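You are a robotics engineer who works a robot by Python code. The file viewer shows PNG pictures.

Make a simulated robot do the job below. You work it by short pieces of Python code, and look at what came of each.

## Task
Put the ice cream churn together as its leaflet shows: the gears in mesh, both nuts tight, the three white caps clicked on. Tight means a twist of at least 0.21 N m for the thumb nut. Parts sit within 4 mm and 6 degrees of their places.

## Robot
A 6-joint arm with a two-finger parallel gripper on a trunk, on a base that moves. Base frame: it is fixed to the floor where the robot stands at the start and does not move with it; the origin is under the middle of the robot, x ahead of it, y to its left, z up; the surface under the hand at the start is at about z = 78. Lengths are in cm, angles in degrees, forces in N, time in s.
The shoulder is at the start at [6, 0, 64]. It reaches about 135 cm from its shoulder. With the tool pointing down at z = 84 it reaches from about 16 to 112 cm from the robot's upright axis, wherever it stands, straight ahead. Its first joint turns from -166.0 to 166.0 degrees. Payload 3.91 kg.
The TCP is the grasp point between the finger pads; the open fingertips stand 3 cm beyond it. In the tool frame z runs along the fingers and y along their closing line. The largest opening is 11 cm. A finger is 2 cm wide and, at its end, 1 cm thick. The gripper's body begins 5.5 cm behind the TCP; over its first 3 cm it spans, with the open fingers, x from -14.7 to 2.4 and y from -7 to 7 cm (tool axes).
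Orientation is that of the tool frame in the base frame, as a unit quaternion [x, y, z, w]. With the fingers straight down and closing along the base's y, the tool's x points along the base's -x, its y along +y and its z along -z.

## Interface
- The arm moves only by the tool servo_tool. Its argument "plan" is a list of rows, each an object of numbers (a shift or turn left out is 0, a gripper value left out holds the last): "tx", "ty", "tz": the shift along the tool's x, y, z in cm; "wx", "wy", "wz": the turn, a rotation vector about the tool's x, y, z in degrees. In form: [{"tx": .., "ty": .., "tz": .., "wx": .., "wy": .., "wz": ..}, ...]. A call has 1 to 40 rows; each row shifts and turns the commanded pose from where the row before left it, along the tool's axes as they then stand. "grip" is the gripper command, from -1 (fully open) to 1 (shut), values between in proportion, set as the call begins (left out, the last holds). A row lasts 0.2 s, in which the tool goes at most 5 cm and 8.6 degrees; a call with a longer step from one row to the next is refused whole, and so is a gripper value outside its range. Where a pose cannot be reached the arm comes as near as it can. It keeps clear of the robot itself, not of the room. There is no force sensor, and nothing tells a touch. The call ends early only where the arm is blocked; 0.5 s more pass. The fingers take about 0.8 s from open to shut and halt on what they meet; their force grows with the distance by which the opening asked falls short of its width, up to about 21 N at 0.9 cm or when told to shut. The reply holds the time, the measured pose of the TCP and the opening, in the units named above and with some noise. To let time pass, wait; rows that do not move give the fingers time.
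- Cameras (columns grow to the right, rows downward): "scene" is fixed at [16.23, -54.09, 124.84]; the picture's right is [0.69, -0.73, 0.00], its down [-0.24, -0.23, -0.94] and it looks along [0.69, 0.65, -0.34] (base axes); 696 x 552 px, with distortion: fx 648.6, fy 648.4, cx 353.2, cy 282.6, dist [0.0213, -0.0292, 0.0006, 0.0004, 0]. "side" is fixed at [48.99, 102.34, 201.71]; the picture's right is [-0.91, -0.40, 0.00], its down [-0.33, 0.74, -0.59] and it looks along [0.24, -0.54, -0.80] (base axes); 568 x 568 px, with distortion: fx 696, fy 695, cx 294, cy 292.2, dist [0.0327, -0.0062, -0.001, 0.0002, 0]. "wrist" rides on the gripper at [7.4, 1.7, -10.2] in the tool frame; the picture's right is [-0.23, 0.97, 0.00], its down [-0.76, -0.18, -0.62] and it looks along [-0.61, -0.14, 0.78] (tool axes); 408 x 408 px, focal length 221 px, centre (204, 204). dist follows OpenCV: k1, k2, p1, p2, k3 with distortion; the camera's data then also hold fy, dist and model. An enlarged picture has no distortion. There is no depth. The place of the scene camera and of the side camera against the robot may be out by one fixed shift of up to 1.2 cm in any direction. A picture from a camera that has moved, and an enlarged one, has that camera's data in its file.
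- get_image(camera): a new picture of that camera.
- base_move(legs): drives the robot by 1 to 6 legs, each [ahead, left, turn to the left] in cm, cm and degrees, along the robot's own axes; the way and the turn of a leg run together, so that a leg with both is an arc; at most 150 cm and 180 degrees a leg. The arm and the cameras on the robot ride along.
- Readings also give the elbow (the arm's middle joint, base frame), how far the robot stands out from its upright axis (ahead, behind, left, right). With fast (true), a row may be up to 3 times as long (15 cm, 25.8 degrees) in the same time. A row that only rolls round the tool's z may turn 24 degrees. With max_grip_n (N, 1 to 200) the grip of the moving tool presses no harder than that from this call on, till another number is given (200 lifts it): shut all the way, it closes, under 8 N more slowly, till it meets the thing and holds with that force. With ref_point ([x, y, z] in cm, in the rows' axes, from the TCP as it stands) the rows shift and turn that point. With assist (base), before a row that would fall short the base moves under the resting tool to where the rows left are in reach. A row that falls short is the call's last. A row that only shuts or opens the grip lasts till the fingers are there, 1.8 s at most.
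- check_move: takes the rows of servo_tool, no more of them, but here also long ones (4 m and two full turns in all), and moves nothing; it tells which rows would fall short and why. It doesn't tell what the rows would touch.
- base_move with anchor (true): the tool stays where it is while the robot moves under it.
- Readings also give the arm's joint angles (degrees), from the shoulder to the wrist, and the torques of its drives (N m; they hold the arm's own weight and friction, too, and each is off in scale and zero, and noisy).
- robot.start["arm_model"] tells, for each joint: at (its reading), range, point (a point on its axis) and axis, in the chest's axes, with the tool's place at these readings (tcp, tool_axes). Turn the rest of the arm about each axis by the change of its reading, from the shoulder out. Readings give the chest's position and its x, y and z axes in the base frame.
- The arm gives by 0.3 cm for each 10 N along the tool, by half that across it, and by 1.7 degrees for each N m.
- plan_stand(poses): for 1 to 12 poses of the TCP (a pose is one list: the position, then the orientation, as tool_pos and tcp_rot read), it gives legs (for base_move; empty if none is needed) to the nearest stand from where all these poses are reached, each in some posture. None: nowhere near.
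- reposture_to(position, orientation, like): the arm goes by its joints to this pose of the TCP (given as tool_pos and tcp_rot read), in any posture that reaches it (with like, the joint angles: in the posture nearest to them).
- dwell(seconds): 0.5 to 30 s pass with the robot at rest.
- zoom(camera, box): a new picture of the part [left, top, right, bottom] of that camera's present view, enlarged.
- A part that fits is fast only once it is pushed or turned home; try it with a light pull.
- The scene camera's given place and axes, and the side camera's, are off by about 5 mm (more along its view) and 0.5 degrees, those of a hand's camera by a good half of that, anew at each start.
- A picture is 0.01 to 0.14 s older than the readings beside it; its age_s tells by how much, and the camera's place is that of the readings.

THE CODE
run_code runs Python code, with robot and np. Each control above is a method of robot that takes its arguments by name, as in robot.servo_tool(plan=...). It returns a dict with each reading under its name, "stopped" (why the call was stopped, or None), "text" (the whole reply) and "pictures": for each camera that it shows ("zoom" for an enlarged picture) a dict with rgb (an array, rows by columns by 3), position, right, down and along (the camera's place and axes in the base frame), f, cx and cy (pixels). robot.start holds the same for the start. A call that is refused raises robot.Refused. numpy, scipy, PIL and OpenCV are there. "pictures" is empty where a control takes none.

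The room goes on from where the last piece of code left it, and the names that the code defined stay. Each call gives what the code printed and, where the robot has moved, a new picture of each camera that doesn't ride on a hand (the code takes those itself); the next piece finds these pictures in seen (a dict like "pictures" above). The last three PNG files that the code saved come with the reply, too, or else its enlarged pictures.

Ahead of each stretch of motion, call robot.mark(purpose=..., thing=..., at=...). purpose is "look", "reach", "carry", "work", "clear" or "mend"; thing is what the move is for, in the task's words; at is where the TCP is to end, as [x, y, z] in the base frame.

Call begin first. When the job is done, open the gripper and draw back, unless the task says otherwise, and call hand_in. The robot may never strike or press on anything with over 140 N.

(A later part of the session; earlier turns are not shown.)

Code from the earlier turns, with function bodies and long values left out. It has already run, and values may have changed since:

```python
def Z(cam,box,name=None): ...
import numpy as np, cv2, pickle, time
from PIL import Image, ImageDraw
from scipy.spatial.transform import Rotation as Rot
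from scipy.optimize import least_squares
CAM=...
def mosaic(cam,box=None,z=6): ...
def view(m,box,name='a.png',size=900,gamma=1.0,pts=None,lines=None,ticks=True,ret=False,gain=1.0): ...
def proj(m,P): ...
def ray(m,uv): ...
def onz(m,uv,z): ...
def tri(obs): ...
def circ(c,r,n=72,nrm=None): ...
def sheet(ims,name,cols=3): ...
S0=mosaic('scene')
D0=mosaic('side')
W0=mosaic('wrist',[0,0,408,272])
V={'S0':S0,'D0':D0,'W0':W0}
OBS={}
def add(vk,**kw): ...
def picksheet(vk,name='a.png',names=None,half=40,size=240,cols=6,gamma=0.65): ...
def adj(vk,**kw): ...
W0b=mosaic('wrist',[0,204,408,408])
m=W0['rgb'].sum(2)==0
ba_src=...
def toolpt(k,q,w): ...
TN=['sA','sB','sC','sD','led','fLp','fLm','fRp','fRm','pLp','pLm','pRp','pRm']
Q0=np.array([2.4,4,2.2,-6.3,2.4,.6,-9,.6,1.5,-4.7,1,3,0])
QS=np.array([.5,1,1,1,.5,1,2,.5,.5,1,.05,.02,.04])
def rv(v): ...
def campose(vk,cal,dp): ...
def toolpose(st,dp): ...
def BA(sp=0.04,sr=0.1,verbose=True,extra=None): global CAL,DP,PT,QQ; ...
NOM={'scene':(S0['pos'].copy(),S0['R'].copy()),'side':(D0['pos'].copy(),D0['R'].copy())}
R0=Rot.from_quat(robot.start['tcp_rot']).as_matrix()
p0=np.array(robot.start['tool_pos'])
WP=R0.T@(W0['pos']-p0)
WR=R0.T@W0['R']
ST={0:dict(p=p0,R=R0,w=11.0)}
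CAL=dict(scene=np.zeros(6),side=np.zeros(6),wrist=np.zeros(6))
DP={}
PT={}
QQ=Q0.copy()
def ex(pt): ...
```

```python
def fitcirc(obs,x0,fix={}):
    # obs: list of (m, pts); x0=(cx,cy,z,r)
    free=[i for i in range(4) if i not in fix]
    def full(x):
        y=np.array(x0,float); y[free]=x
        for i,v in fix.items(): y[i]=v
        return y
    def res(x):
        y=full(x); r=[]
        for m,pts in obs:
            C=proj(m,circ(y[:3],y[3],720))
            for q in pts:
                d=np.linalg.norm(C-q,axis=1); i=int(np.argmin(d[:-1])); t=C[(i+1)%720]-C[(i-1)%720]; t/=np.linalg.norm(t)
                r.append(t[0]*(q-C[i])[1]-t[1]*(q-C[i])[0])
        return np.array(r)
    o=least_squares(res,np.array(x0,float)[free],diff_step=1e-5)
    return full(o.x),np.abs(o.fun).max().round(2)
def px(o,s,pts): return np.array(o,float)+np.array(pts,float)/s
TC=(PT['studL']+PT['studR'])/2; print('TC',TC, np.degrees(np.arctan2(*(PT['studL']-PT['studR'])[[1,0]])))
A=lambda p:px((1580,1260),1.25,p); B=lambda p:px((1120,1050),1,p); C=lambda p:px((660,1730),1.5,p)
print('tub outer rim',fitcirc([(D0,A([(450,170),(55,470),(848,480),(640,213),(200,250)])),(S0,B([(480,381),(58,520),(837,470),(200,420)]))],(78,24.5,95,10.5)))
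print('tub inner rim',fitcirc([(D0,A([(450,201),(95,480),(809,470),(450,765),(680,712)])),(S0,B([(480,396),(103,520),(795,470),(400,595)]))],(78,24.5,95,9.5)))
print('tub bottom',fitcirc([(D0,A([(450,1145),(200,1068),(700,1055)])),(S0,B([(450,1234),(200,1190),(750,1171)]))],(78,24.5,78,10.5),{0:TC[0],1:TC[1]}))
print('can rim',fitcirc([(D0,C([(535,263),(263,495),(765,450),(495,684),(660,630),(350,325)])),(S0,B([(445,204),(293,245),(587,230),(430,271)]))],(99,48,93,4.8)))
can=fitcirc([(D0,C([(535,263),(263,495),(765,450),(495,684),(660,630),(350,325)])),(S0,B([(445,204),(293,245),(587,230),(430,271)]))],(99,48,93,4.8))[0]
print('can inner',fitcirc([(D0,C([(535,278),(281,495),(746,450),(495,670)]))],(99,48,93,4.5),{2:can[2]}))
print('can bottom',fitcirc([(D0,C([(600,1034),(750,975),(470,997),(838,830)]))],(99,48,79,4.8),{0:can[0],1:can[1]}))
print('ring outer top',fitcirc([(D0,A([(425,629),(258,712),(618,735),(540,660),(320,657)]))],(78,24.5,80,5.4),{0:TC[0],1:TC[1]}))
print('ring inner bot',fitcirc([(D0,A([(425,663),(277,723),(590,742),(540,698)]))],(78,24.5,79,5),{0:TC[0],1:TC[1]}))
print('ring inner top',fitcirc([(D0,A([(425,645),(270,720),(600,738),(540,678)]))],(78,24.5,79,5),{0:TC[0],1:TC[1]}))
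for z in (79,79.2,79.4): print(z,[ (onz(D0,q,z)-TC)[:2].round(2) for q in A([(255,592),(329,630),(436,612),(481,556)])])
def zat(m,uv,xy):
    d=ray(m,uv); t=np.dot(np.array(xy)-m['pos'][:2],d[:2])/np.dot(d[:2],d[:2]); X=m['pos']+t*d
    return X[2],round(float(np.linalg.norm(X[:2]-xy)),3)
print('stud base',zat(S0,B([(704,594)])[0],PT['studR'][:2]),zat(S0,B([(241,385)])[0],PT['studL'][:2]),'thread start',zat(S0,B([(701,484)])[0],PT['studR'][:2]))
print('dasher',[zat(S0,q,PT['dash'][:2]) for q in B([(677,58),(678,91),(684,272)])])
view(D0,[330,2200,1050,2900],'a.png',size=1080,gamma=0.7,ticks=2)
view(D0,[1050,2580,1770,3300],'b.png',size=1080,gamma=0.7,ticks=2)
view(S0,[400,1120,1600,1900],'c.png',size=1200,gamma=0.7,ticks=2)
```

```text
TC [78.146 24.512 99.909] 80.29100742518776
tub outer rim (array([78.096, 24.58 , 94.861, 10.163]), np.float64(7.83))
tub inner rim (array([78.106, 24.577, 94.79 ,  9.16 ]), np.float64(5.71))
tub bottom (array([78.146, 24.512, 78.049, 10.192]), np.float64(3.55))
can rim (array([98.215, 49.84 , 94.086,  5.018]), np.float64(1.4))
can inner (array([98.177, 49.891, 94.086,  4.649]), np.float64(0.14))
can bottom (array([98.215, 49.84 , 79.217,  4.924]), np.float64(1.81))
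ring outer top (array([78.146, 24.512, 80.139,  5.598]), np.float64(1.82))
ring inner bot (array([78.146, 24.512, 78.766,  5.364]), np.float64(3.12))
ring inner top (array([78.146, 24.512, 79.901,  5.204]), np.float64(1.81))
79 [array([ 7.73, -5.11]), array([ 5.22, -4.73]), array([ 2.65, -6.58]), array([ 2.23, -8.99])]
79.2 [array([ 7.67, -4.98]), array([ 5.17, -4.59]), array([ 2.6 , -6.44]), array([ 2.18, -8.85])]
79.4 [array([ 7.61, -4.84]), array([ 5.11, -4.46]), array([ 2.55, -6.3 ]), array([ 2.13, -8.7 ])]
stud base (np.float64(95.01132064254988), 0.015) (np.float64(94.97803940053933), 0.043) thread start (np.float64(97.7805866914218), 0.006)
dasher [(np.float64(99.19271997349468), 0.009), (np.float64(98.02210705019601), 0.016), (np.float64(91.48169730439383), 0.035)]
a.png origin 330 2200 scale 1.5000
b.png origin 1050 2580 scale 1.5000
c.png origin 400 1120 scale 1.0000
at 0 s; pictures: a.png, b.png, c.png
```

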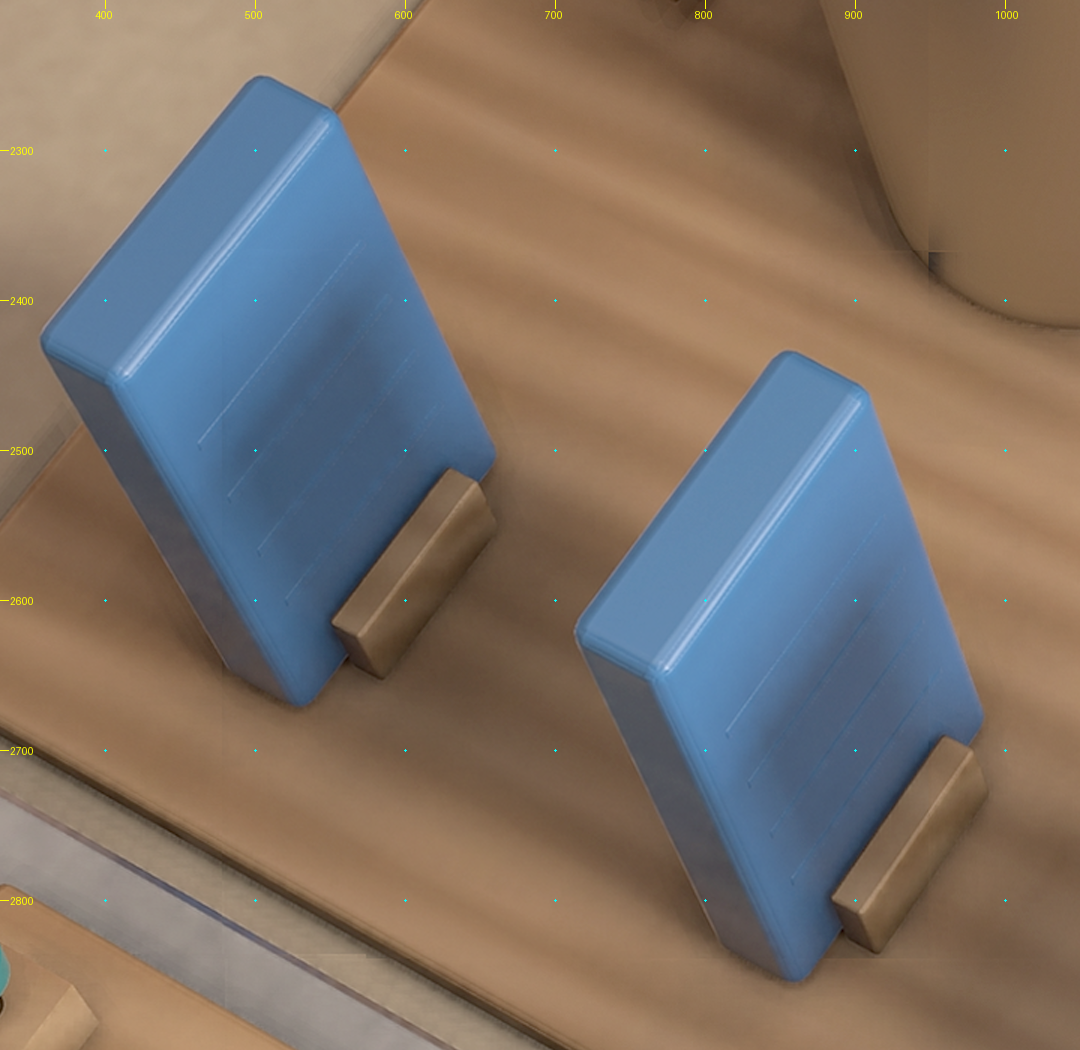

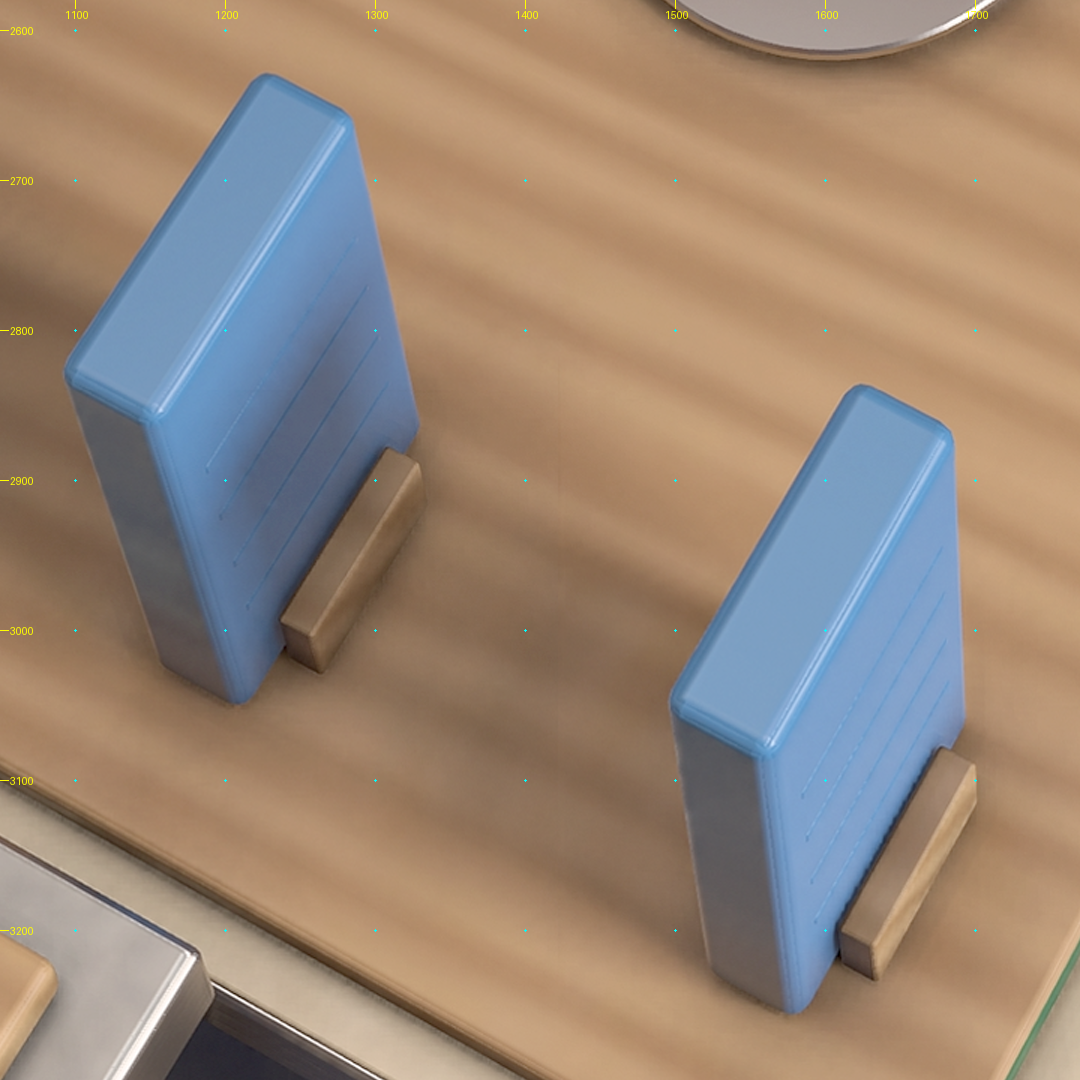

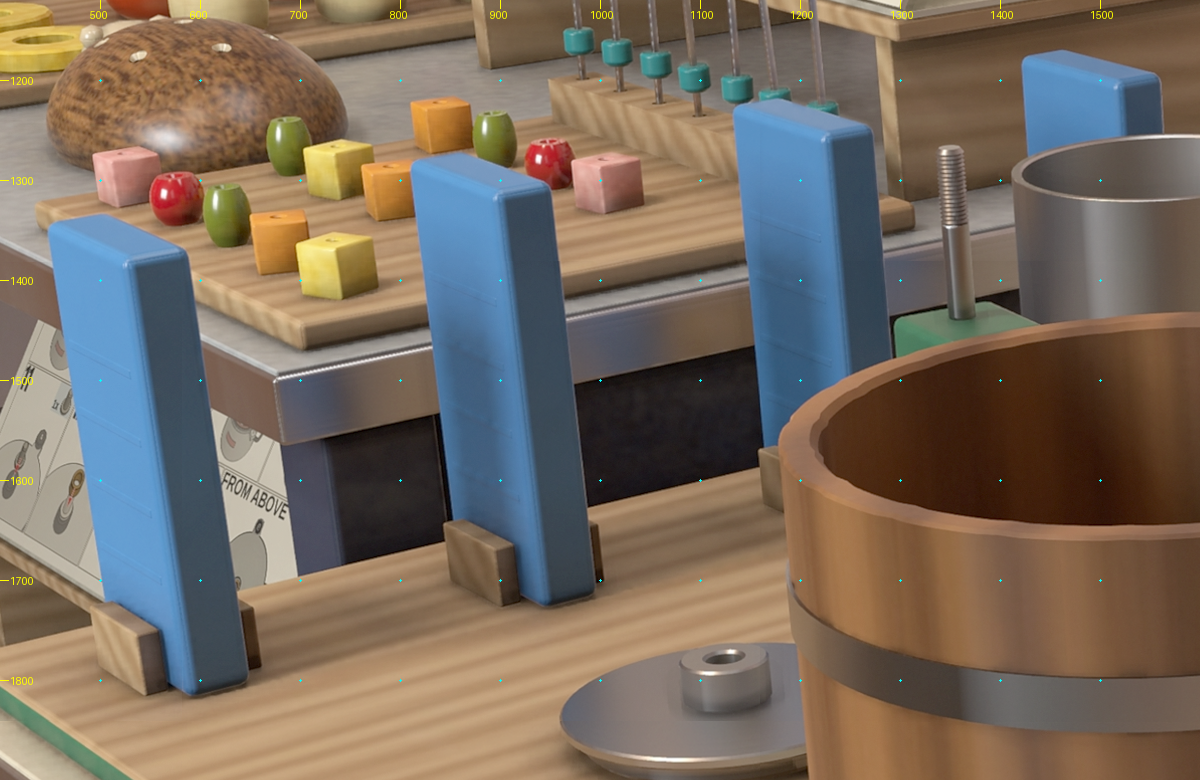

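```python
a1=lambda p:px((330,2200),1.5,p); b1=lambda p:px((1050,2580),1.5,p); c1=lambda p:px((400,1120),1,p)
PK={4:a1([(259,71),(338,111),(118,386),(38,341)]),3:a1([(786,347),(868,390),(656,683),(571,633)]),2:b1([(265,68),(354,116),(154,427),(61,375)]),1:b1([(857,379),(956,431),(768,762),(667,709)])}
PS={1:c1([(47,223),(188,251)]),2:c1([(410,160),(549,186)]),3:c1([(733,106),(871,126)]),4:c1([(1022,57),(1161,76)])}
for k in (1,2,3,4):
    X,e=tri([(D0,PK[k].mean(0)),(S0,PS[k].mean(0))]); 
    Q=np.array([onz(D0,q,X[2]) for q in PK[k]])
    L=((Q[3]-Q[0])+(Q[2]-Q[1]))/2; T=((Q[0]-Q[1])+(Q[3]-Q[2]))/2
    print(k,X,e,Q.mean(0),'len',np.linalg.norm(L).round(2),'thick',np.linalg.norm(T).round(2),'ang',np.degrees(np.arctan2(L[1],L[0])).round(1))
Rt=rv([0,0,80.29-90])
print('block',[ (Rt.T@(onz(D0,q,79.2)-TC))[:2].round(2) for q in A([(255,592),(329,630),(436,612),(481,556)])])
for q,b in zip(A([(260,476),(331,513),(440,493),(486,439)]),A([(255,592),(329,630),(436,612),(481,556)])):
    print(zat(D0,q,onz(D0,b,79.2)[:2]))
print('top',[ (Rt.T@(onz(D0,q,83.2)-TC))[:2].round(2) for q in A([(260,476),(331,513),(440,493),(486,439),(368,436),(663,614),(711,558)])])
print('dasher blades',[onz(D0,q,92.0) for q in C([(304,173),(94,428)])], tri([(D0,C([(304,173)])[0]),(S0,B([(749,287)])[0])]),tri([(D0,C([(94,428)])[0]),(S0,B([(622,252)])[0])]))
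def quat(yaw): return (Rot.from_euler('z',yaw,degrees=True)*Rot.from_quat([0,1,0,0])).as_quat().tolist()
for P in [(98.2,49.8,93,0),(107.5,47.7,98,0),(105,66,95,-90),(105,66,95,90),(105,66,115,-90),(107.5,47.7,125,0),(101.7,-19,83,-90),(87,-30.4,83,0)]:
    r=robot.plan_stand(poses=[list(P[:3])+quat(P[3])]); print(P,r['text'])
view(S0,[1900,600,3500,2150],'a.png',size=1000,gamma=0.7,ticks=2)
view(D0,[0,300,1800,2100],'b.png',size=1000,gamma=0.7,ticks=2)
```

```text
1 [69.888 68.163 93.923] [0.061, 0.061] [69.828 68.135 93.923] len 6.69 thick 2.0 ang 85.9
2 [82.35  67.212 93.964] [0.042, 0.042] [82.308 67.181 93.964] len 6.67 thick 1.96 ang 85.8
3 [94.843 66.277 93.998] [0.039, 0.039] [94.803 66.249 93.998] len 6.66 thick 1.92 ang 85.6
4 [107.334  65.285  93.977] [0.049, 0.049] [107.282  65.267  93.977] len 6.64 thick 1.92 ang 85.9
block [array([ 8.4 , -3.61]), array([ 5.87, -3.66]), array([ 3.65, -5.91]), array([ 3.64, -8.35])]
(np.float64(84.6694776364899), 0.127)
(np.float64(84.7364804560022), 0.021)
(np.float64(84.81285539988446), 0.059)
(np.float64(84.68632816201446), 0.064)
top [array([ 8.92, -4.64]), array([ 6.51, -4.65]), array([ 4.33, -6.97]), array([ 4.28, -9.35]), array([ 7.15, -7.57]), array([-3.15, -6.81]), array([-3.26, -9.24])]
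dasher blades [array([106.961,  44.216,  92.   ]), array([107.547,  51.501,  92.   ])] (array([107.17 ,  44.003,  91.594]), [0.006, 0.006]) (array([107.741,  51.328,  91.6  ]), [0.02, 0.02])
(98.2, 49.8, 93, 0) legs: [[22.5, 15.0, 0.0]]
(107.5, 47.7, 98, 0) legs: [[30.0, 30.0, 0.0]]
(105, 66, 95, -90) legs: [[30.0, 37.5, 0.0]]
(105, 66, 95, 90) legs: [[30.0, 37.5, 0.0]]
(105, 66, 115, -90) legs: [[30.0, 52.5, 0.0]]
(107.5, 47.7, 125, 0) legs: [[30.0, 45.0, 0.0]]
(101.7, -19, 83, -90) legs: [[15.0, 0.0, 0.0]]
(87, -30.4, 83, 0) legs: [[7.5, 0.0, 0.0]]
a.png origin 1900 600 scale 0.6250
b.png origin 0 300 scale 0.5556
at 0 s; pictures: scene, side, a.png, b.png
```

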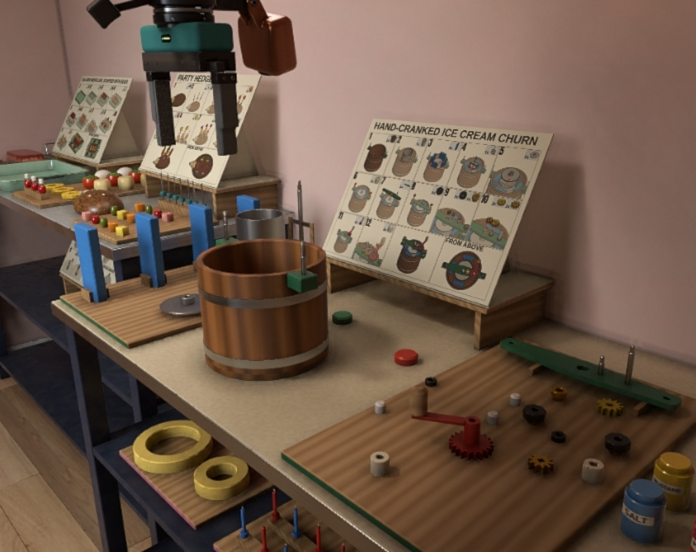

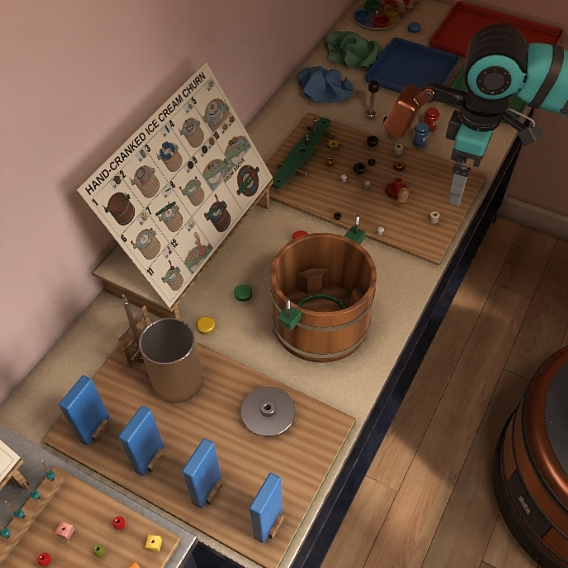

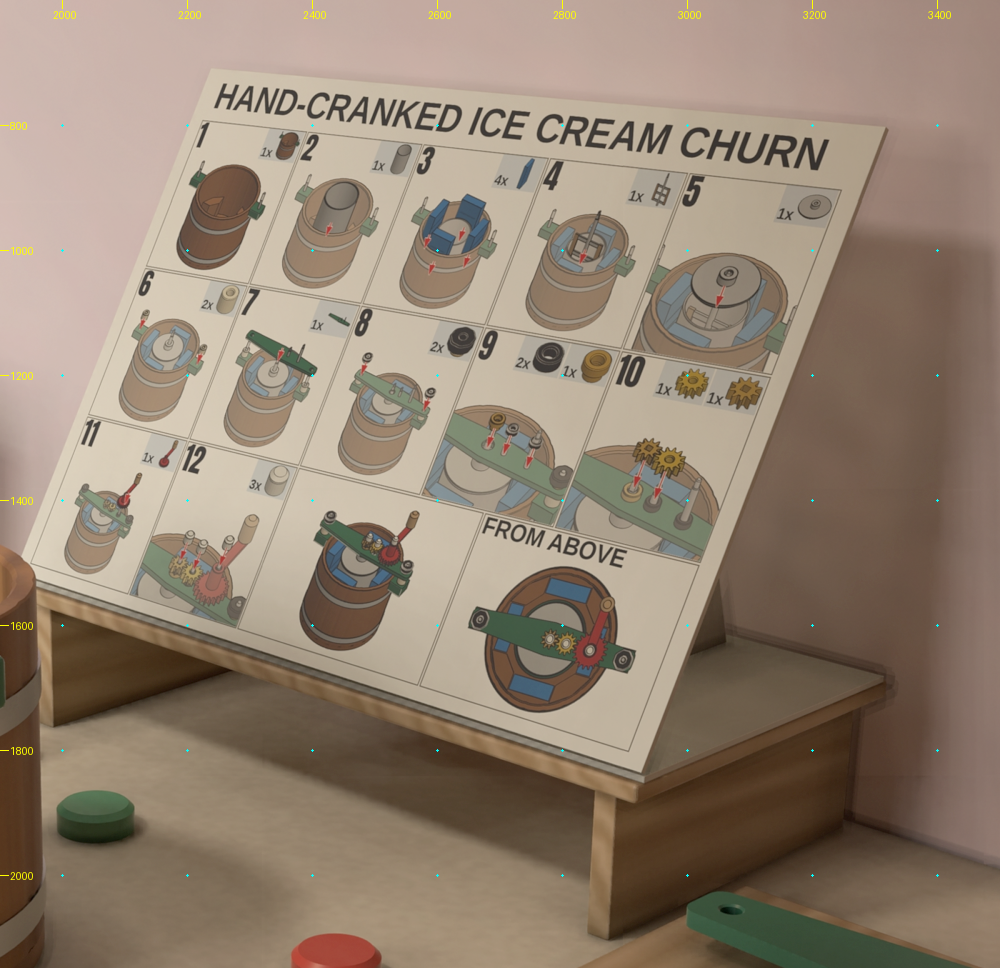

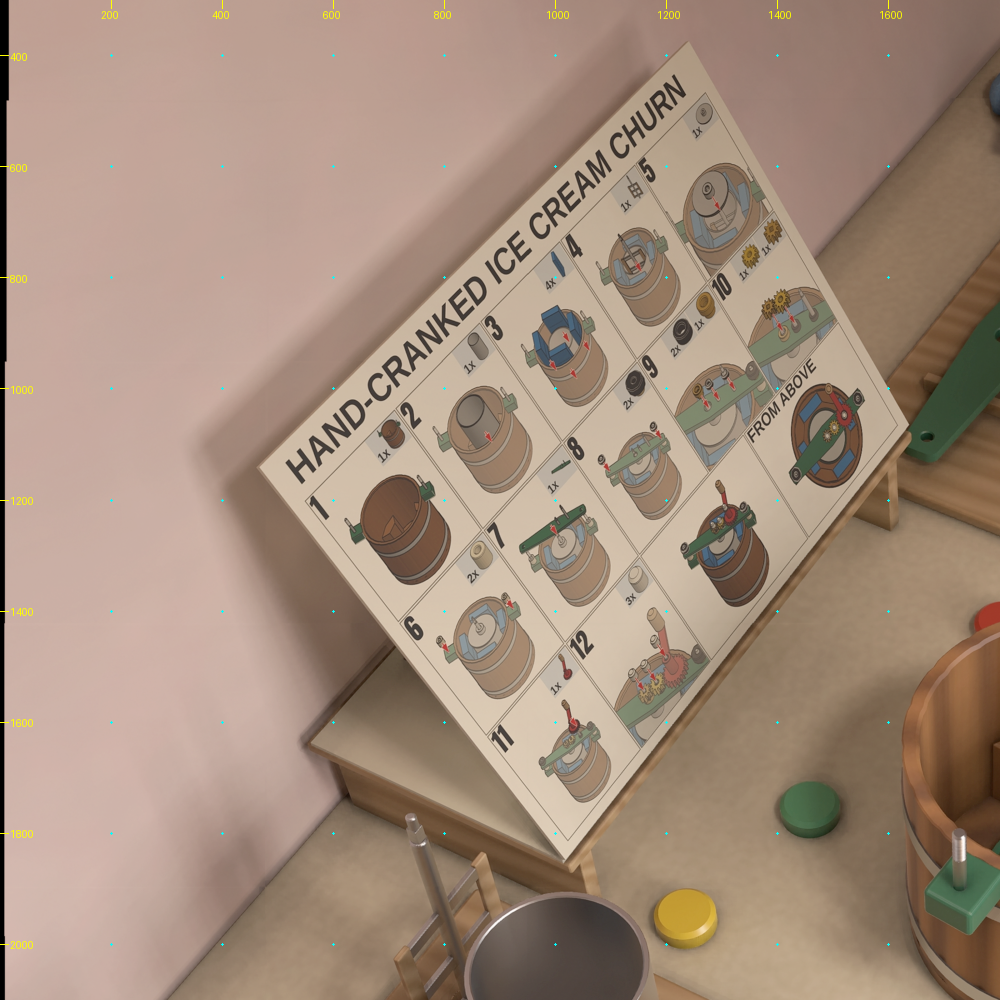

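```python
a2=lambda p:px((1900,600),.625,p); b2=lambda p:px((0,300),.5556,p)
LF={}
for n,s_,d_ in [('TL',(210,69),(259,466)),('TR',(886,127),(688,43)),('BR',(642,772),(908,428))]:
    LF[n],e=tri([(S0,a2([s_])[0]),(D0,b2([d_])[0])]); print(n,LF[n],e)
LF['BL']=LF['TL']+LF['BR']-LF['TR']; print('BL',LF['BL'])
print('stand back L',onz(D0,b2([(307,741)])[0],85.3),'wall/table',[onz(D0,q,78.05) for q in b2([(345,800),(165,995)])],[onz(S0,q,78.05) for q in a2([(850,820),(1000,868)])])
w0=lambda p:px((0,0),.4902,p)
print('table edge',[onz(W0,q,78.05) for q in w0([(0,335),(600,230),(1199,122)])])
def rect(m,u0,u1,v0,v1,ppc):
    eu=(LF['TR']-LF['TL']); eu/=np.linalg.norm(eu); ev=LF['BL']-LF['TL']; ev/=np.linalg.norm(ev)
    U,Vv=np.meshgrid(np.arange(u0,u1,1/ppc),np.arange(v0,v1,1/ppc))
    P=LF['TL']+U[...,None]*eu+Vv[...,None]*ev; q=(proj(m,P)-0.5).astype(np.float32)
    return (255*(cv2.remap(m['rgb'],q[...,0],q[...,1],cv2.INTER_CUBIC)/255.)**0.7).astype(np.uint8)
print(np.linalg.norm(LF['TR']-LF['TL']),np.linalg.norm(LF['BL']-LF['TL']))
Image.fromarray(rect(S0,0,43,0,30,32)).save('a.png')
Image.fromarray(rect(S0,28,42,18,30,90)).save('b.png')
# side box of the gripper, in the tool frame
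tp,tR=toolpose(0,DP)
d1=lambda p:px((2100,100),.7645,p)
print([ (tR.T@(onz(D0,q,0)*0+ (lambda d:D0['pos']+d*(tp[1]+2.3-D0['pos'][1])/d[1])(ray(D0,q))-tp)).round(1) for q in d1([(153,515),(238,555),(275,312),(795,595),(877,548),(765,540)])])
s1=lambda p:px((300,0),.6111,p)
print([ (tR.T@((lambda d:S0['pos']+d*(tp[1]-2.3-S0['pos'][1])/d[1])(ray(S0,q))-tp)).round(1) for q in s1([(905,240),(830,278),(885,70)])])
```

```text
TL [120.004  38.126 112.498] [0.084, 0.084]
TR [116.889  -3.727 112.446] [0.045, 0.045]
BR [101.99   -2.554  86.378] [0.12, 0.12]
BL [105.105  39.3    86.43 ]
stand back L [125.194  37.247  85.3  ] wall/table [array([124.885,  36.296,  78.05 ]), array([126.718,  53.573,  78.05 ])] [array([122.158,  -2.593,  78.05 ]), array([121.454, -10.717,  78.05 ])]
table edge [array([ 55.644, -35.233,  78.05 ]), array([59.13 ,  9.897, 78.05 ]), array([61.842, 47.217, 78.05 ])]
41.969222455911144 30.049169321281404
[array([-14.7,   2.3,  -5.1]), array([-11.3,   2.3,  -4.4]), array([-11.4,   2.3, -15. ]), array([ 7.8,  2.3, -9.4]), array([  9.8,   2.3, -12.1]), array([  6.3,   2.3, -11.3])]
[array([-13.8,  -2.3,  -5.9]), array([-10.5,  -2.3,  -4.8]), array([-13.2,  -2.3, -11.1])]
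at 0 s; pictures: a.png, b.png
```

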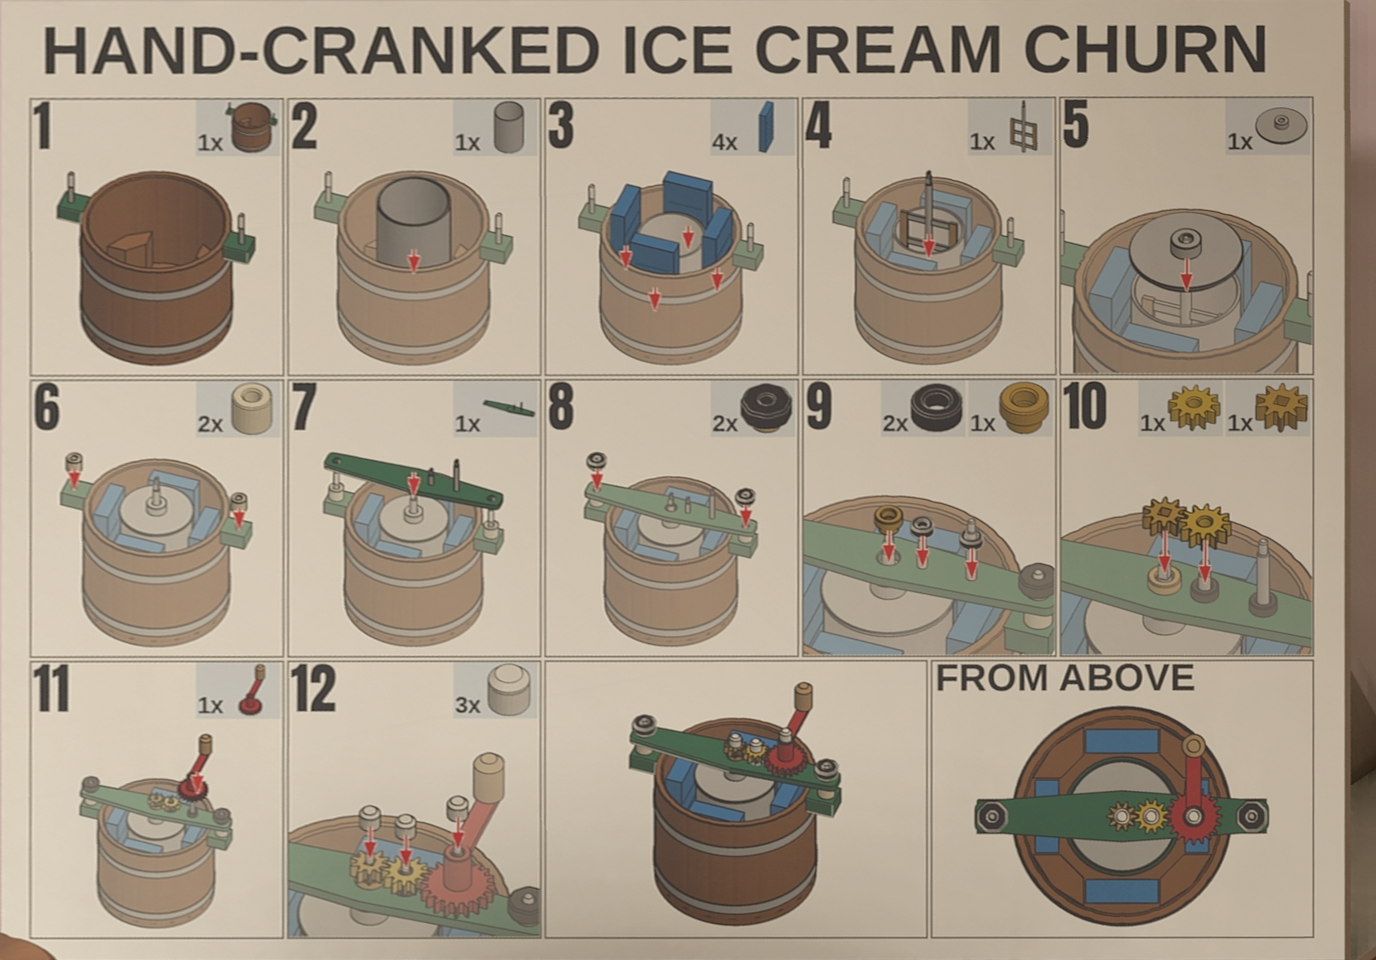

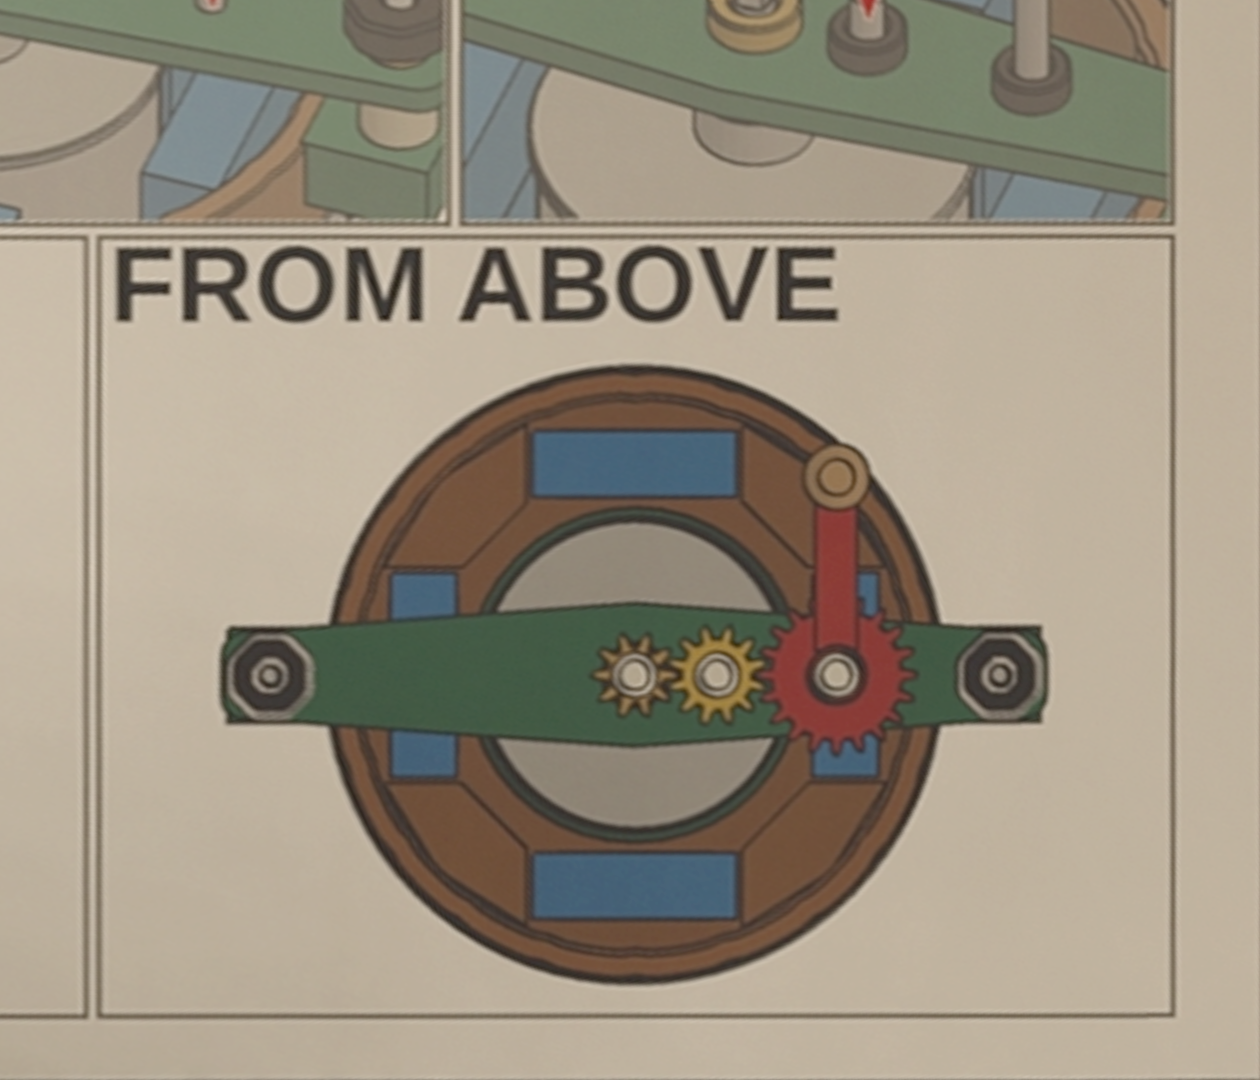

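```python
AM=robot.start['arm_model']
def fk(q):
    R=np.eye(3); t=np.zeros(3)
    for i in range(7):
        a=np.array(AM['axis'][i]); 
        if not a.any(): continue
        Ri=rv(a/np.linalg.norm(a)*(q[i]-AM['at'][i])); pi=np.array(AM['point'][i])
        t=t+R@(pi-Ri@pi); R=R@Ri
    return R@np.array(AM['tcp'])+t, R@np.array(AM['tool_axes']).T
def Rdown(yaw): return rv([0,0,yaw])@np.diag([-1.,1,-1])
def ik(P,R,chest,q0=None):
    if q0 is None:
        az=np.degrees(np.arctan2(P[1]-chest[1],P[0]-chest[0])); yaw=np.degrees(np.arctan2(-R[1,0],-R[0,0]))
        q0=[-az,20,0,70,0,90,(az-yaw+180)%360-180]
    def res(x):
        q=[x[0],x[1],0,x[2],x[3],x[4],x[5]]; p,Rr=fk(q)
        return np.r_[p+chest-P,30*Rot.from_matrix(Rr@R.T).as_rotvec()]
    o=least_squares(res,np.delete(np.array(q0,float),2))
    return np.insert(o.x,2,0).round(1),round(float(np.linalg.norm(o.fun)),2)
for b in [(22,20),(24,24),(20,24)]:
    ch=np.array([b[0]+6.2,b[1],63.7]); print(b)
    for P in [(98.2,49.8,94,30),(96,47,114,30),(107.3,65.3,96,-4),(107.3,65.3,101,-4),(100,58,114,-4),(107.5,47.7,103,0),(101,44,118,0),(101.7,-19,83,-95),(101.7,-19,90,-95),(87,-30.4,83,0),(78,24.5,100,0),(78,24.5,121,0),(64.8,-12,82,0),(70,68,96,0)]:
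        print(P,*ik(np.array(P[:3]),Rdown(P[3]),ch))
```

```text
(22, 20)
(98.2, 49.8, 94, 30) [-23.   16.9   0.   83.    0.   80.3  -7. ] 0.0
(96, 47, 114, 30) [-21.6  15.6   0.   63.7   0.  100.8  -8.3] 0.0
(107.3, 65.3, 96, -4) [-29.7  33.8   0.   54.9   0.1  91.4  33.7] 0.0
(107.3, 65.3, 101, -4) [-29.7  35.    0.   47.7   0.1  97.5  33.7] 0.0
(100, 58, 114, -4) [-27.8  26.    0.   48.3   0.1 105.9  31.8] 0.0
(107.5, 47.7, 103, 0) [-19.2  25.9   0.   60.4   0.   93.9  19.2] 0.0
(101, 44, 118, 0) [-18.2  21.9   0.   50.2   0.  108.1  18.2] 0.0
(101.7, -19, 83, -95) [27.8 25.6  0.  81.7 -0.1 72.8 67.2] 0.0
(101.7, -19, 90, -95) [27.8 24.5  0.  76.  -0.1 79.6 67.2] 0.0
(87, -30.4, 83, 0) [ 40.5  20.    0.   90.1  -0.1  69.9 -40.4] 0.0
(78, 24.5, 100, 0) [ -5.2  -8.8   0.  106.5  -0.   82.5   5.2] 0.0
(78, 24.5, 121, 0) [ -5.2  -5.9   0.   81.4  -0.  104.6   5.2] 0.0
(64.8, -12, 82, 0) [ 40.9  -6.4   0.  123.5  -0.1  63.  -40.9] 0.0
(70, 68, 96, 0) [-48.8   4.5   0.   96.7   0.1  78.9  48.7] 0.0
(24, 24)
(98.2, 49.8, 94, 30) [-20.7  13.6   0.   87.5   0.   79.1  -9.3] 0.0
(96, 47, 114, 30) [-19.2  12.    0.   68.6   0.   99.6 -10.8] 0.0
(107.3, 65.3, 96, -4) [-28.1  29.2   0.   62.5   0.   88.4  32.1] 0.0
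(107.3, 65.3, 101, -4) [-28.1  29.8   0.   56.2   0.   94.1  32.1] 0.0
(100, 58, 114, -4) [-25.9  21.2   0.   55.7   0.  103.3  29.9] 0.0
(107.5, 47.7, 103, 0) [-17.   22.1   0.   66.    0.   92.   17. ] 0.0
(101, 44, 118, 0) [-15.7  17.9   0.   56.1   0.  106.2  15.7] 0.0
(101.7, -19, 83, -95) [30.9 25.8  0.  81.4 -0.1 72.9 64.1] 0.0
(101.7, -19, 90, -95) [30.9 24.7  0.  75.7 -0.1 79.7 64.1] 0.0
(87, -30.4, 83, 0) [ 43.6  21.2   0.   88.4  -0.1  70.5 -43.6] 0.0
(78, 24.5, 100, 0) [ -0.6 -11.    0.  108.4  -0.   82.7   0.6] 0.0
(78, 24.5, 121, 0) [ -0.6  -8.    0.   83.4  -0.  104.7   0.6] 0.0
(64.8, -12, 82, 0) [ 45.9  -5.2   0.  122.3  -0.1  63.  -45.8] 0.0
(70, 68, 96, 0) [-47.7   0.4   0.  101.4   0.1  78.3  47.7] 0.0
(20, 24)
(98.2, 49.8, 94, 30) [-19.7  17.3   0.   82.4   0.   80.4 -10.3] 0.0
(96, 47, 114, 30) [-18.2  16.2   0.   62.9   0.  101.1 -11.8] 0.0
(107.3, 65.3, 96, -4) [-26.9  33.6   0.   55.2   0.   91.3  30.9] 0.0
(107.3, 65.3, 101, -4) [-26.9  34.8   0.   48.    0.   97.3  30.9] 0.0
(100, 58, 114, -4) [-24.7  26.    0.   48.2   0.  105.9  28.7] 0.0
(107.5, 47.7, 103, 0) [-16.2  26.7   0.   59.1   0.   94.4  16.2] 0.0
(101, 44, 118, 0) [-14.9  22.9   0.   48.6   0.  108.6  14.9] 0.0
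(101.7, -19, 83, -95) [29.6 29.3  0.  75.8 -0.1 74.9 65.5] 0.0
(101.7, -19, 90, -95) [29.6 28.4  0.  69.9 -0.1 81.8 65.5] 0.0
(87, -30.4, 83, 0) [ 41.7  24.    0.   84.2  -0.1  71.9 -41.6] 0.0
(78, 24.5, 100, 0) [ -0.6  -7.1   0.  104.8  -0.   82.4   0.6] 0.0
(78, 24.5, 121, 0) [ -0.6  -4.1   0.   79.7  -0.  104.6   0.6] 0.0
(64.8, -12, 82, 0) [ 42.8  -2.4   0.  119.5  -0.1  63.  -42.7] 0.0
(70, 68, 96, 0) [-45.    3.1   0.   98.4   0.1  78.7  44.9] 0.0
at 0 s; pictures: none, as the robot has not moved
```

```python
robot.mark(purpose='reach',thing='can',at=[98.2,49.8,94.5])
r=robot.base_move(legs=[[22,22,0]])
print(r['text']); print(r['pictures'].keys())
p=robot.get_image(camera='wrist')['pictures']['wrist']; print({k:v for k,v in p.items() if k!='rgb'})
Image.fromarray(p['rgb']).resize((816,816),Image.LANCZOS).save('c.png')
```

```text
time: 2.1
tool_pos: [80.48, 32.31, 117.85]
tcp_rot: [-0.003, 1.0, 0.0, 0.0]
width: 11.0
joint angles: [-11.3, -4.2, 0.0, 83.0, 0.0, 101.1, 11.3]
joint torques: [-0.33, -18.76, 0.05, -19.92, -0.02, -0.13, 0.03]
elbow: [28.43, 21.57, 123.21]
robot x, y, heading: [22.44, 21.36, 0.4]
stands out: [73.2, 30.5, 30.5, 30.5]
chest position: [28.33, 21.55, 63.79]
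chest axes: [[1.0, 0.0055, -0.0024], [-0.0055, 1.0, -0.0001], [0.0024, 0.0001, 1.0]]
dict_keys([])
{'position': array([ 73.06,  33.91, 128.22]), 'right': array([ 0.224,  0.975, -0.001]), 'down': array([ 0.762, -0.175,  0.623]), 'along': array([ 0.607, -0.14 , -0.782]), 'f': 221.4, 'cx': 204.0, 'cy': 204.0, 'age_s': 0.033}
at 2 s; pictures: scene, side, c.png
```

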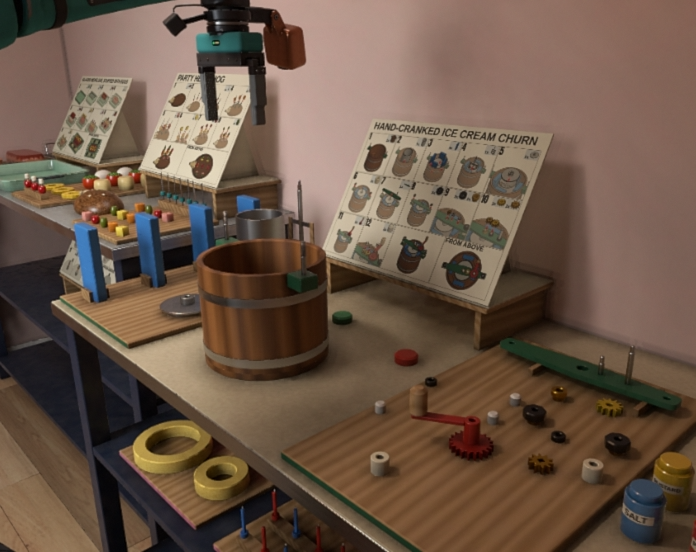

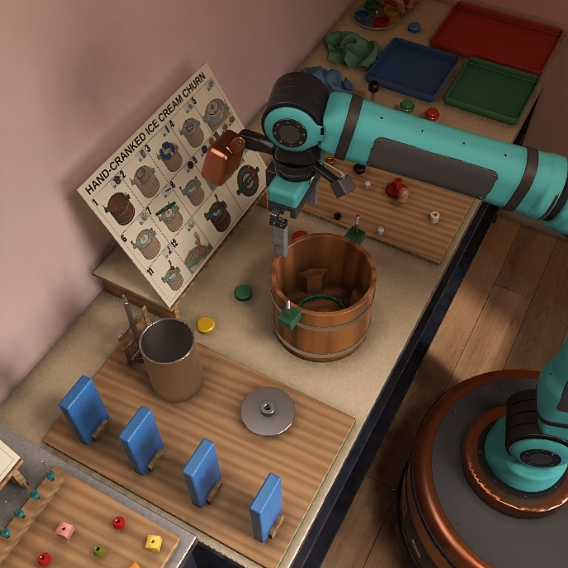

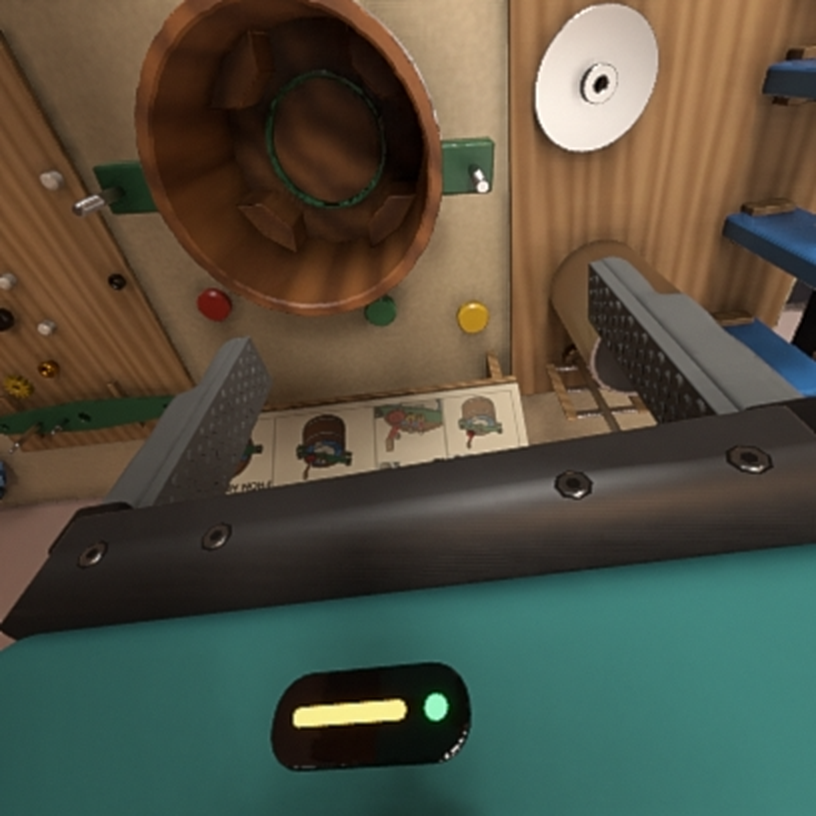

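```python
snap_src=r'''
def apply_cal(m):
    m['pos'],m['R']=campose(m['key'],CAL,DP)
def newstate(r):
    s=max(ST)+1
    ST[s]=dict(p=np.array(r['tool_pos'],float),R=Rot.from_quat(r['tcp_rot']).as_matrix(),w=r['width'],r={k:v for k,v in r.items() if k not in('pictures','text')})
    return s
def snap(cam,st,box=None,around=None,half=None,z=6):
    if around is not None:
        if cam=='wrist':
            p,R=campose_w(st); c=CAM[cam]; mm=dict(pos=p,R=R,F=c['F'],CX=c['CX'],CY=c['CY'])
        else: mm=V[{'scene':'S0','side':'D0'}[cam]]
        q=proj(mm,np.atleast_2d(around))/6; h=half or 10
        c=CAM[cam]; box=[max(0,q[:,0].min()-h),max(0,q[:,1].min()-h),min(c['W'],q[:,0].max()+h),min(c['H'],q[:,1].max()+h)]
    m=mosaic(cam,box,z); k={'scene':'S','side':'D','wrist':'W'}[cam]+str(st); m['key']=k; m['st']=st
    if cam=='wrist':
        R=m['R']@WR.T; ST[st]['pc']=m['pos']-R@WP; ST[st]['Rc']=R
    if k in V:
        msk=m['rgb'].sum(2)>0; V[k]['rgb'][msk]=m['rgb'][msk]; return V[k]
    V[k]=m; apply_cal(m); return m
def campose_w(st):
    p,R=toolpose(st,DP); d=CAL['wrist']; return p+R@(WP+d[:3]), R@WR@rv(d[3:])
def tpt(st,k):
    p,R=toolpose(st,DP); return p+R@np.array(toolpt(k,QQ,ST[st]['w']))
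def predict(vk,names):
    m=V[vk]
    for k in names:
        X=tpt(m['st'],k) if k in TN else PT[k]
        OBS.setdefault(k,{})[vk]=proj(m,X)
'''
open('snap.py','w').write(snap_src); exec(snap_src)
for v in V: V[v]['key']=v
st=newstate(r)
W1=snap('wrist',st,[0,0,408,250])
print(ST[1]['pc'],ST[1]['p'],Rot.from_matrix(ST[1]['Rc']@Rdown(0).T).as_rotvec(degrees=True),Rot.from_matrix(ST[1]['R']@Rdown(0).T).as_rotvec(degrees=True))
G=[tpt(1,k) for k in TN]
S1=snap('scene',st,around=G); D1=snap('side',st,around=G)
predict('W1',['studL','studR','lid','cap1','cap2','cap3','wa1','bush','gY','brC','pin1'])
predict('S1',['sA','sB','sC','sD','led','fRp','fRm','pLp','pLm','pRp']); predict('D1',['fLp','fLm'])
picksheet('W1','a.png',cols=6)
picksheet('S1','b.png',cols=6,half=20); picksheet('D1','c.png',cols=6,half=20)
```

```text
[ 80.448  32.368 117.961] [ 80.48  32.31 117.85] [-0.058  0.158  0.217] [0.    0.    0.344]
at 2 s; pictures: a.png, b.png, c.png
```

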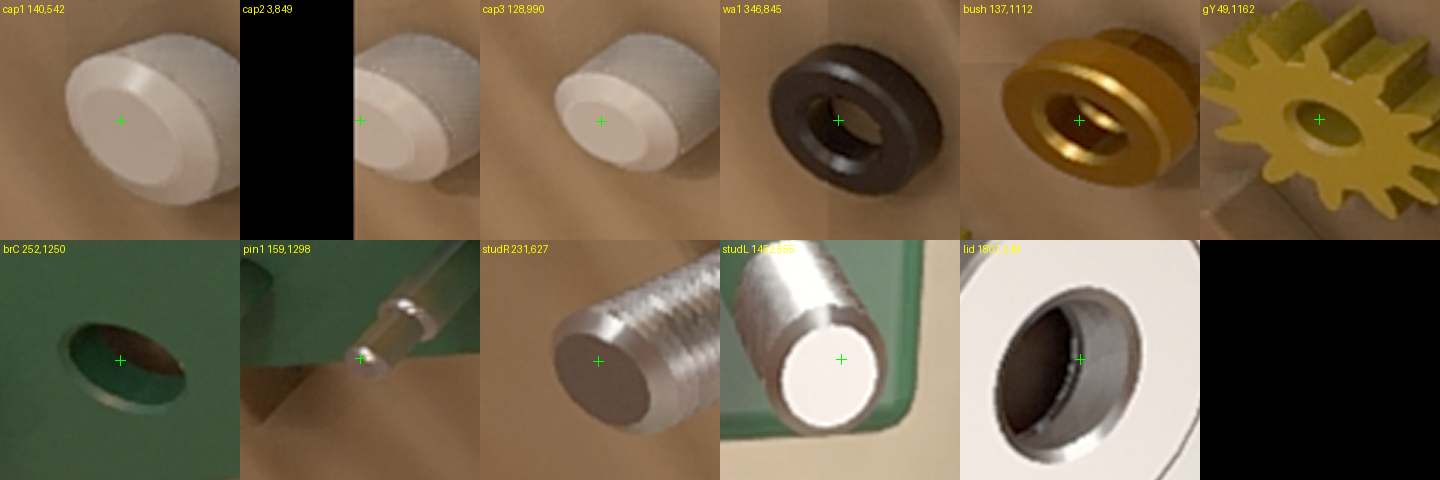

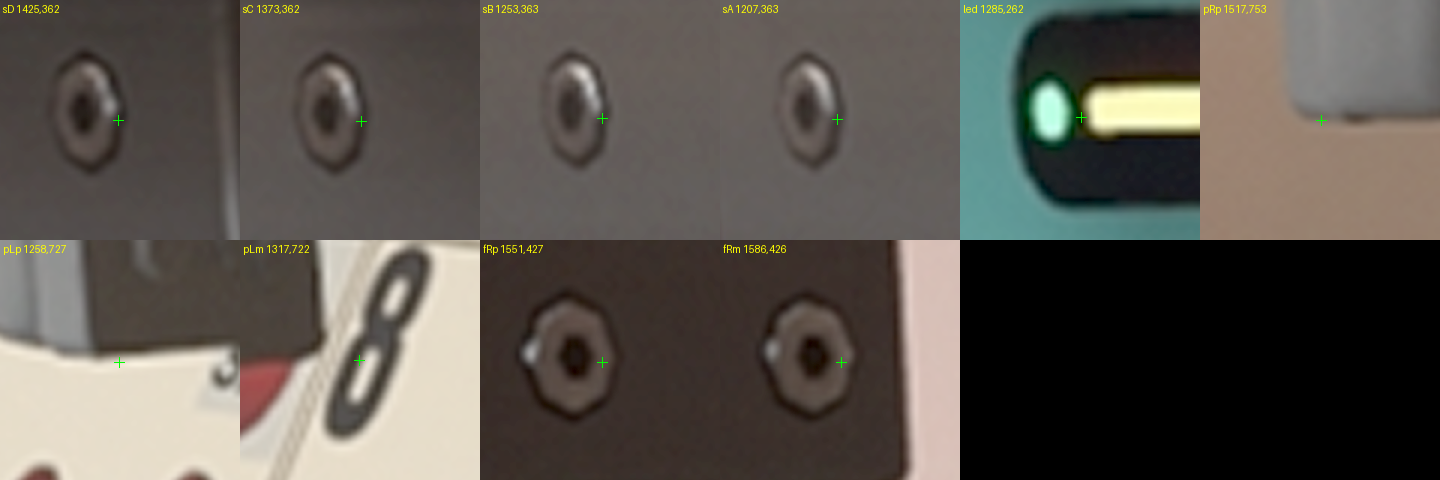

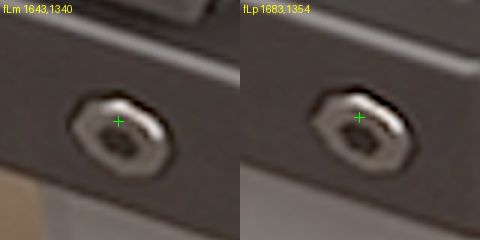

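```python
def setpx(vk,half=40,size=240,drop=(),**kw):
    s=size/(2*half)
    for k,(x,y) in kw.items():
        OBS[k][vk]=np.round(OBS[k][vk])+(np.array([x%size,y%size],float)-size/2)/s
    for k in drop: OBS[k].pop(vk,None)
setpx('W1',cap1=(130,136),cap3=(607,132),wa1=(845,128),bush=(1085,127),gY=(1324,127),brC=(122,368),pin1=(362,364),studR=(602,380),studL=(829,376),lid=(1068,375),drop=['cap2'])
setpx('S1',half=20,sD=(85,112),sC=(328,112),sB=(572,110),sA=(806,111),led=(1051,112),pLp=(92,357),pLm=(326,349),fRp=(576,357),fRm=(814,357),drop=['pRp'])
setpx('D1',half=20,fLm=(119,143),fLp=(359,139))
ST[1]['p0']=ST[1]['p'].copy(); ST[1]['R0']=ST[1]['R'].copy()
BA(sp=0.08,sr=0.12,extra=ex)
for k in PT: print(k,PT[k])
TC=(PT['studL']+PT['studR'])/2; TA=np.degrees(np.arctan2(*(PT['studL']-PT['studR'])[[1,0]]))-90; Rt=rv([0,0,TA]); print(TC,TA,np.linalg.norm(PT['studL']-PT['studR']))
def tub(x,y,z): return np.array([TC[0],TC[1],0])+Rt@np.array([x,y,z],float)
L=[proj(W1,circ(tub(0,0,80.1),5.6)),proj(W1,circ(tub(0,0,80.1),5.2)),proj(W1,circ(tub(0,0,95),9.3))]
for a in range(4):
    Ra=rv([0,0,90*a]); L.append(proj(W1,[tub(*(Ra@np.array(q))) for q in [(8.4,3.62,84.7),(5.88,3.62,84.7),(3.62,5.88,84.7),(3.62,8.4,84.7)]]))
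view(W1,[380,0,1380,1000],'a.png',size=1200,gamma=0.55,lines=L)
view(W1,[1400,0,2448,1400],'b.png',size=1200,gamma=0.8)
```

```text
cost 16.9 n 98 rms 0.41
scene [-0.05   0.245 -0.066  0.317  0.032  0.555]
side [ 0.654 -0.139 -1.193 -0.116 -0.137 -0.064]
wrist [-0.394 -0.088 -0.028  0.04  -0.403 -0.182]
q [ 2.347  4.594  2.522 -6.421  2.474  0.65  -8.825  0.551  1.647 -4.874  0.973  3.     0.076]
dp 0 [ 0.028 -0.038 -0.     0.032 -0.026  0.001]
dp 1 [-0.033  0.036  0.011 -0.015  0.022 -0.03 ]
large [('pLm', 'W0', [-0.5, -2.7])]
spA [ 64.846 -11.954  81.016]
spB [ 80.053 -30.573  81.019]
cap1 [74.989 -3.312 80.476]
cap2 [ 82.857 -15.974  80.477]
cap3 [ 89.05  -15.707  80.473]
wa1 [85.743 -3.71  79.858]
wa2 [ 84.776 -24.136  79.86 ]
nut1 [ 86.467 -19.868  80.973]
nut2 [ 86.976 -30.524  80.971]
bush [ 94.146 -19.492  80.623]
gY [ 95.806 -25.922  80.092]
gS [ 77.972 -25.332  80.065]
crank [ 75.823 -17.168  83.064]
knob [ 72.842 -11.267  86.557]
brL [102.649  -7.146  81.094]
brC [101.722 -19.308  81.092]
brR [100.806 -31.479  81.089]
pin1 [101.502 -22.051  83.949]
pin2 [101.223 -26.027  86.922]
studR [76.115 12.412 99.886]
studL [80.24  36.48  99.884]
dash [107.52   47.563 100.103]
lid [78.953 48.931 81.676]
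[78.178 24.446 99.885] -9.726324432440265 24.41878026327637
a.png origin 380 0 scale 1.2000
b.png origin 1400 0 scale 0.8571
at 2 s; pictures: a.png, b.png
```

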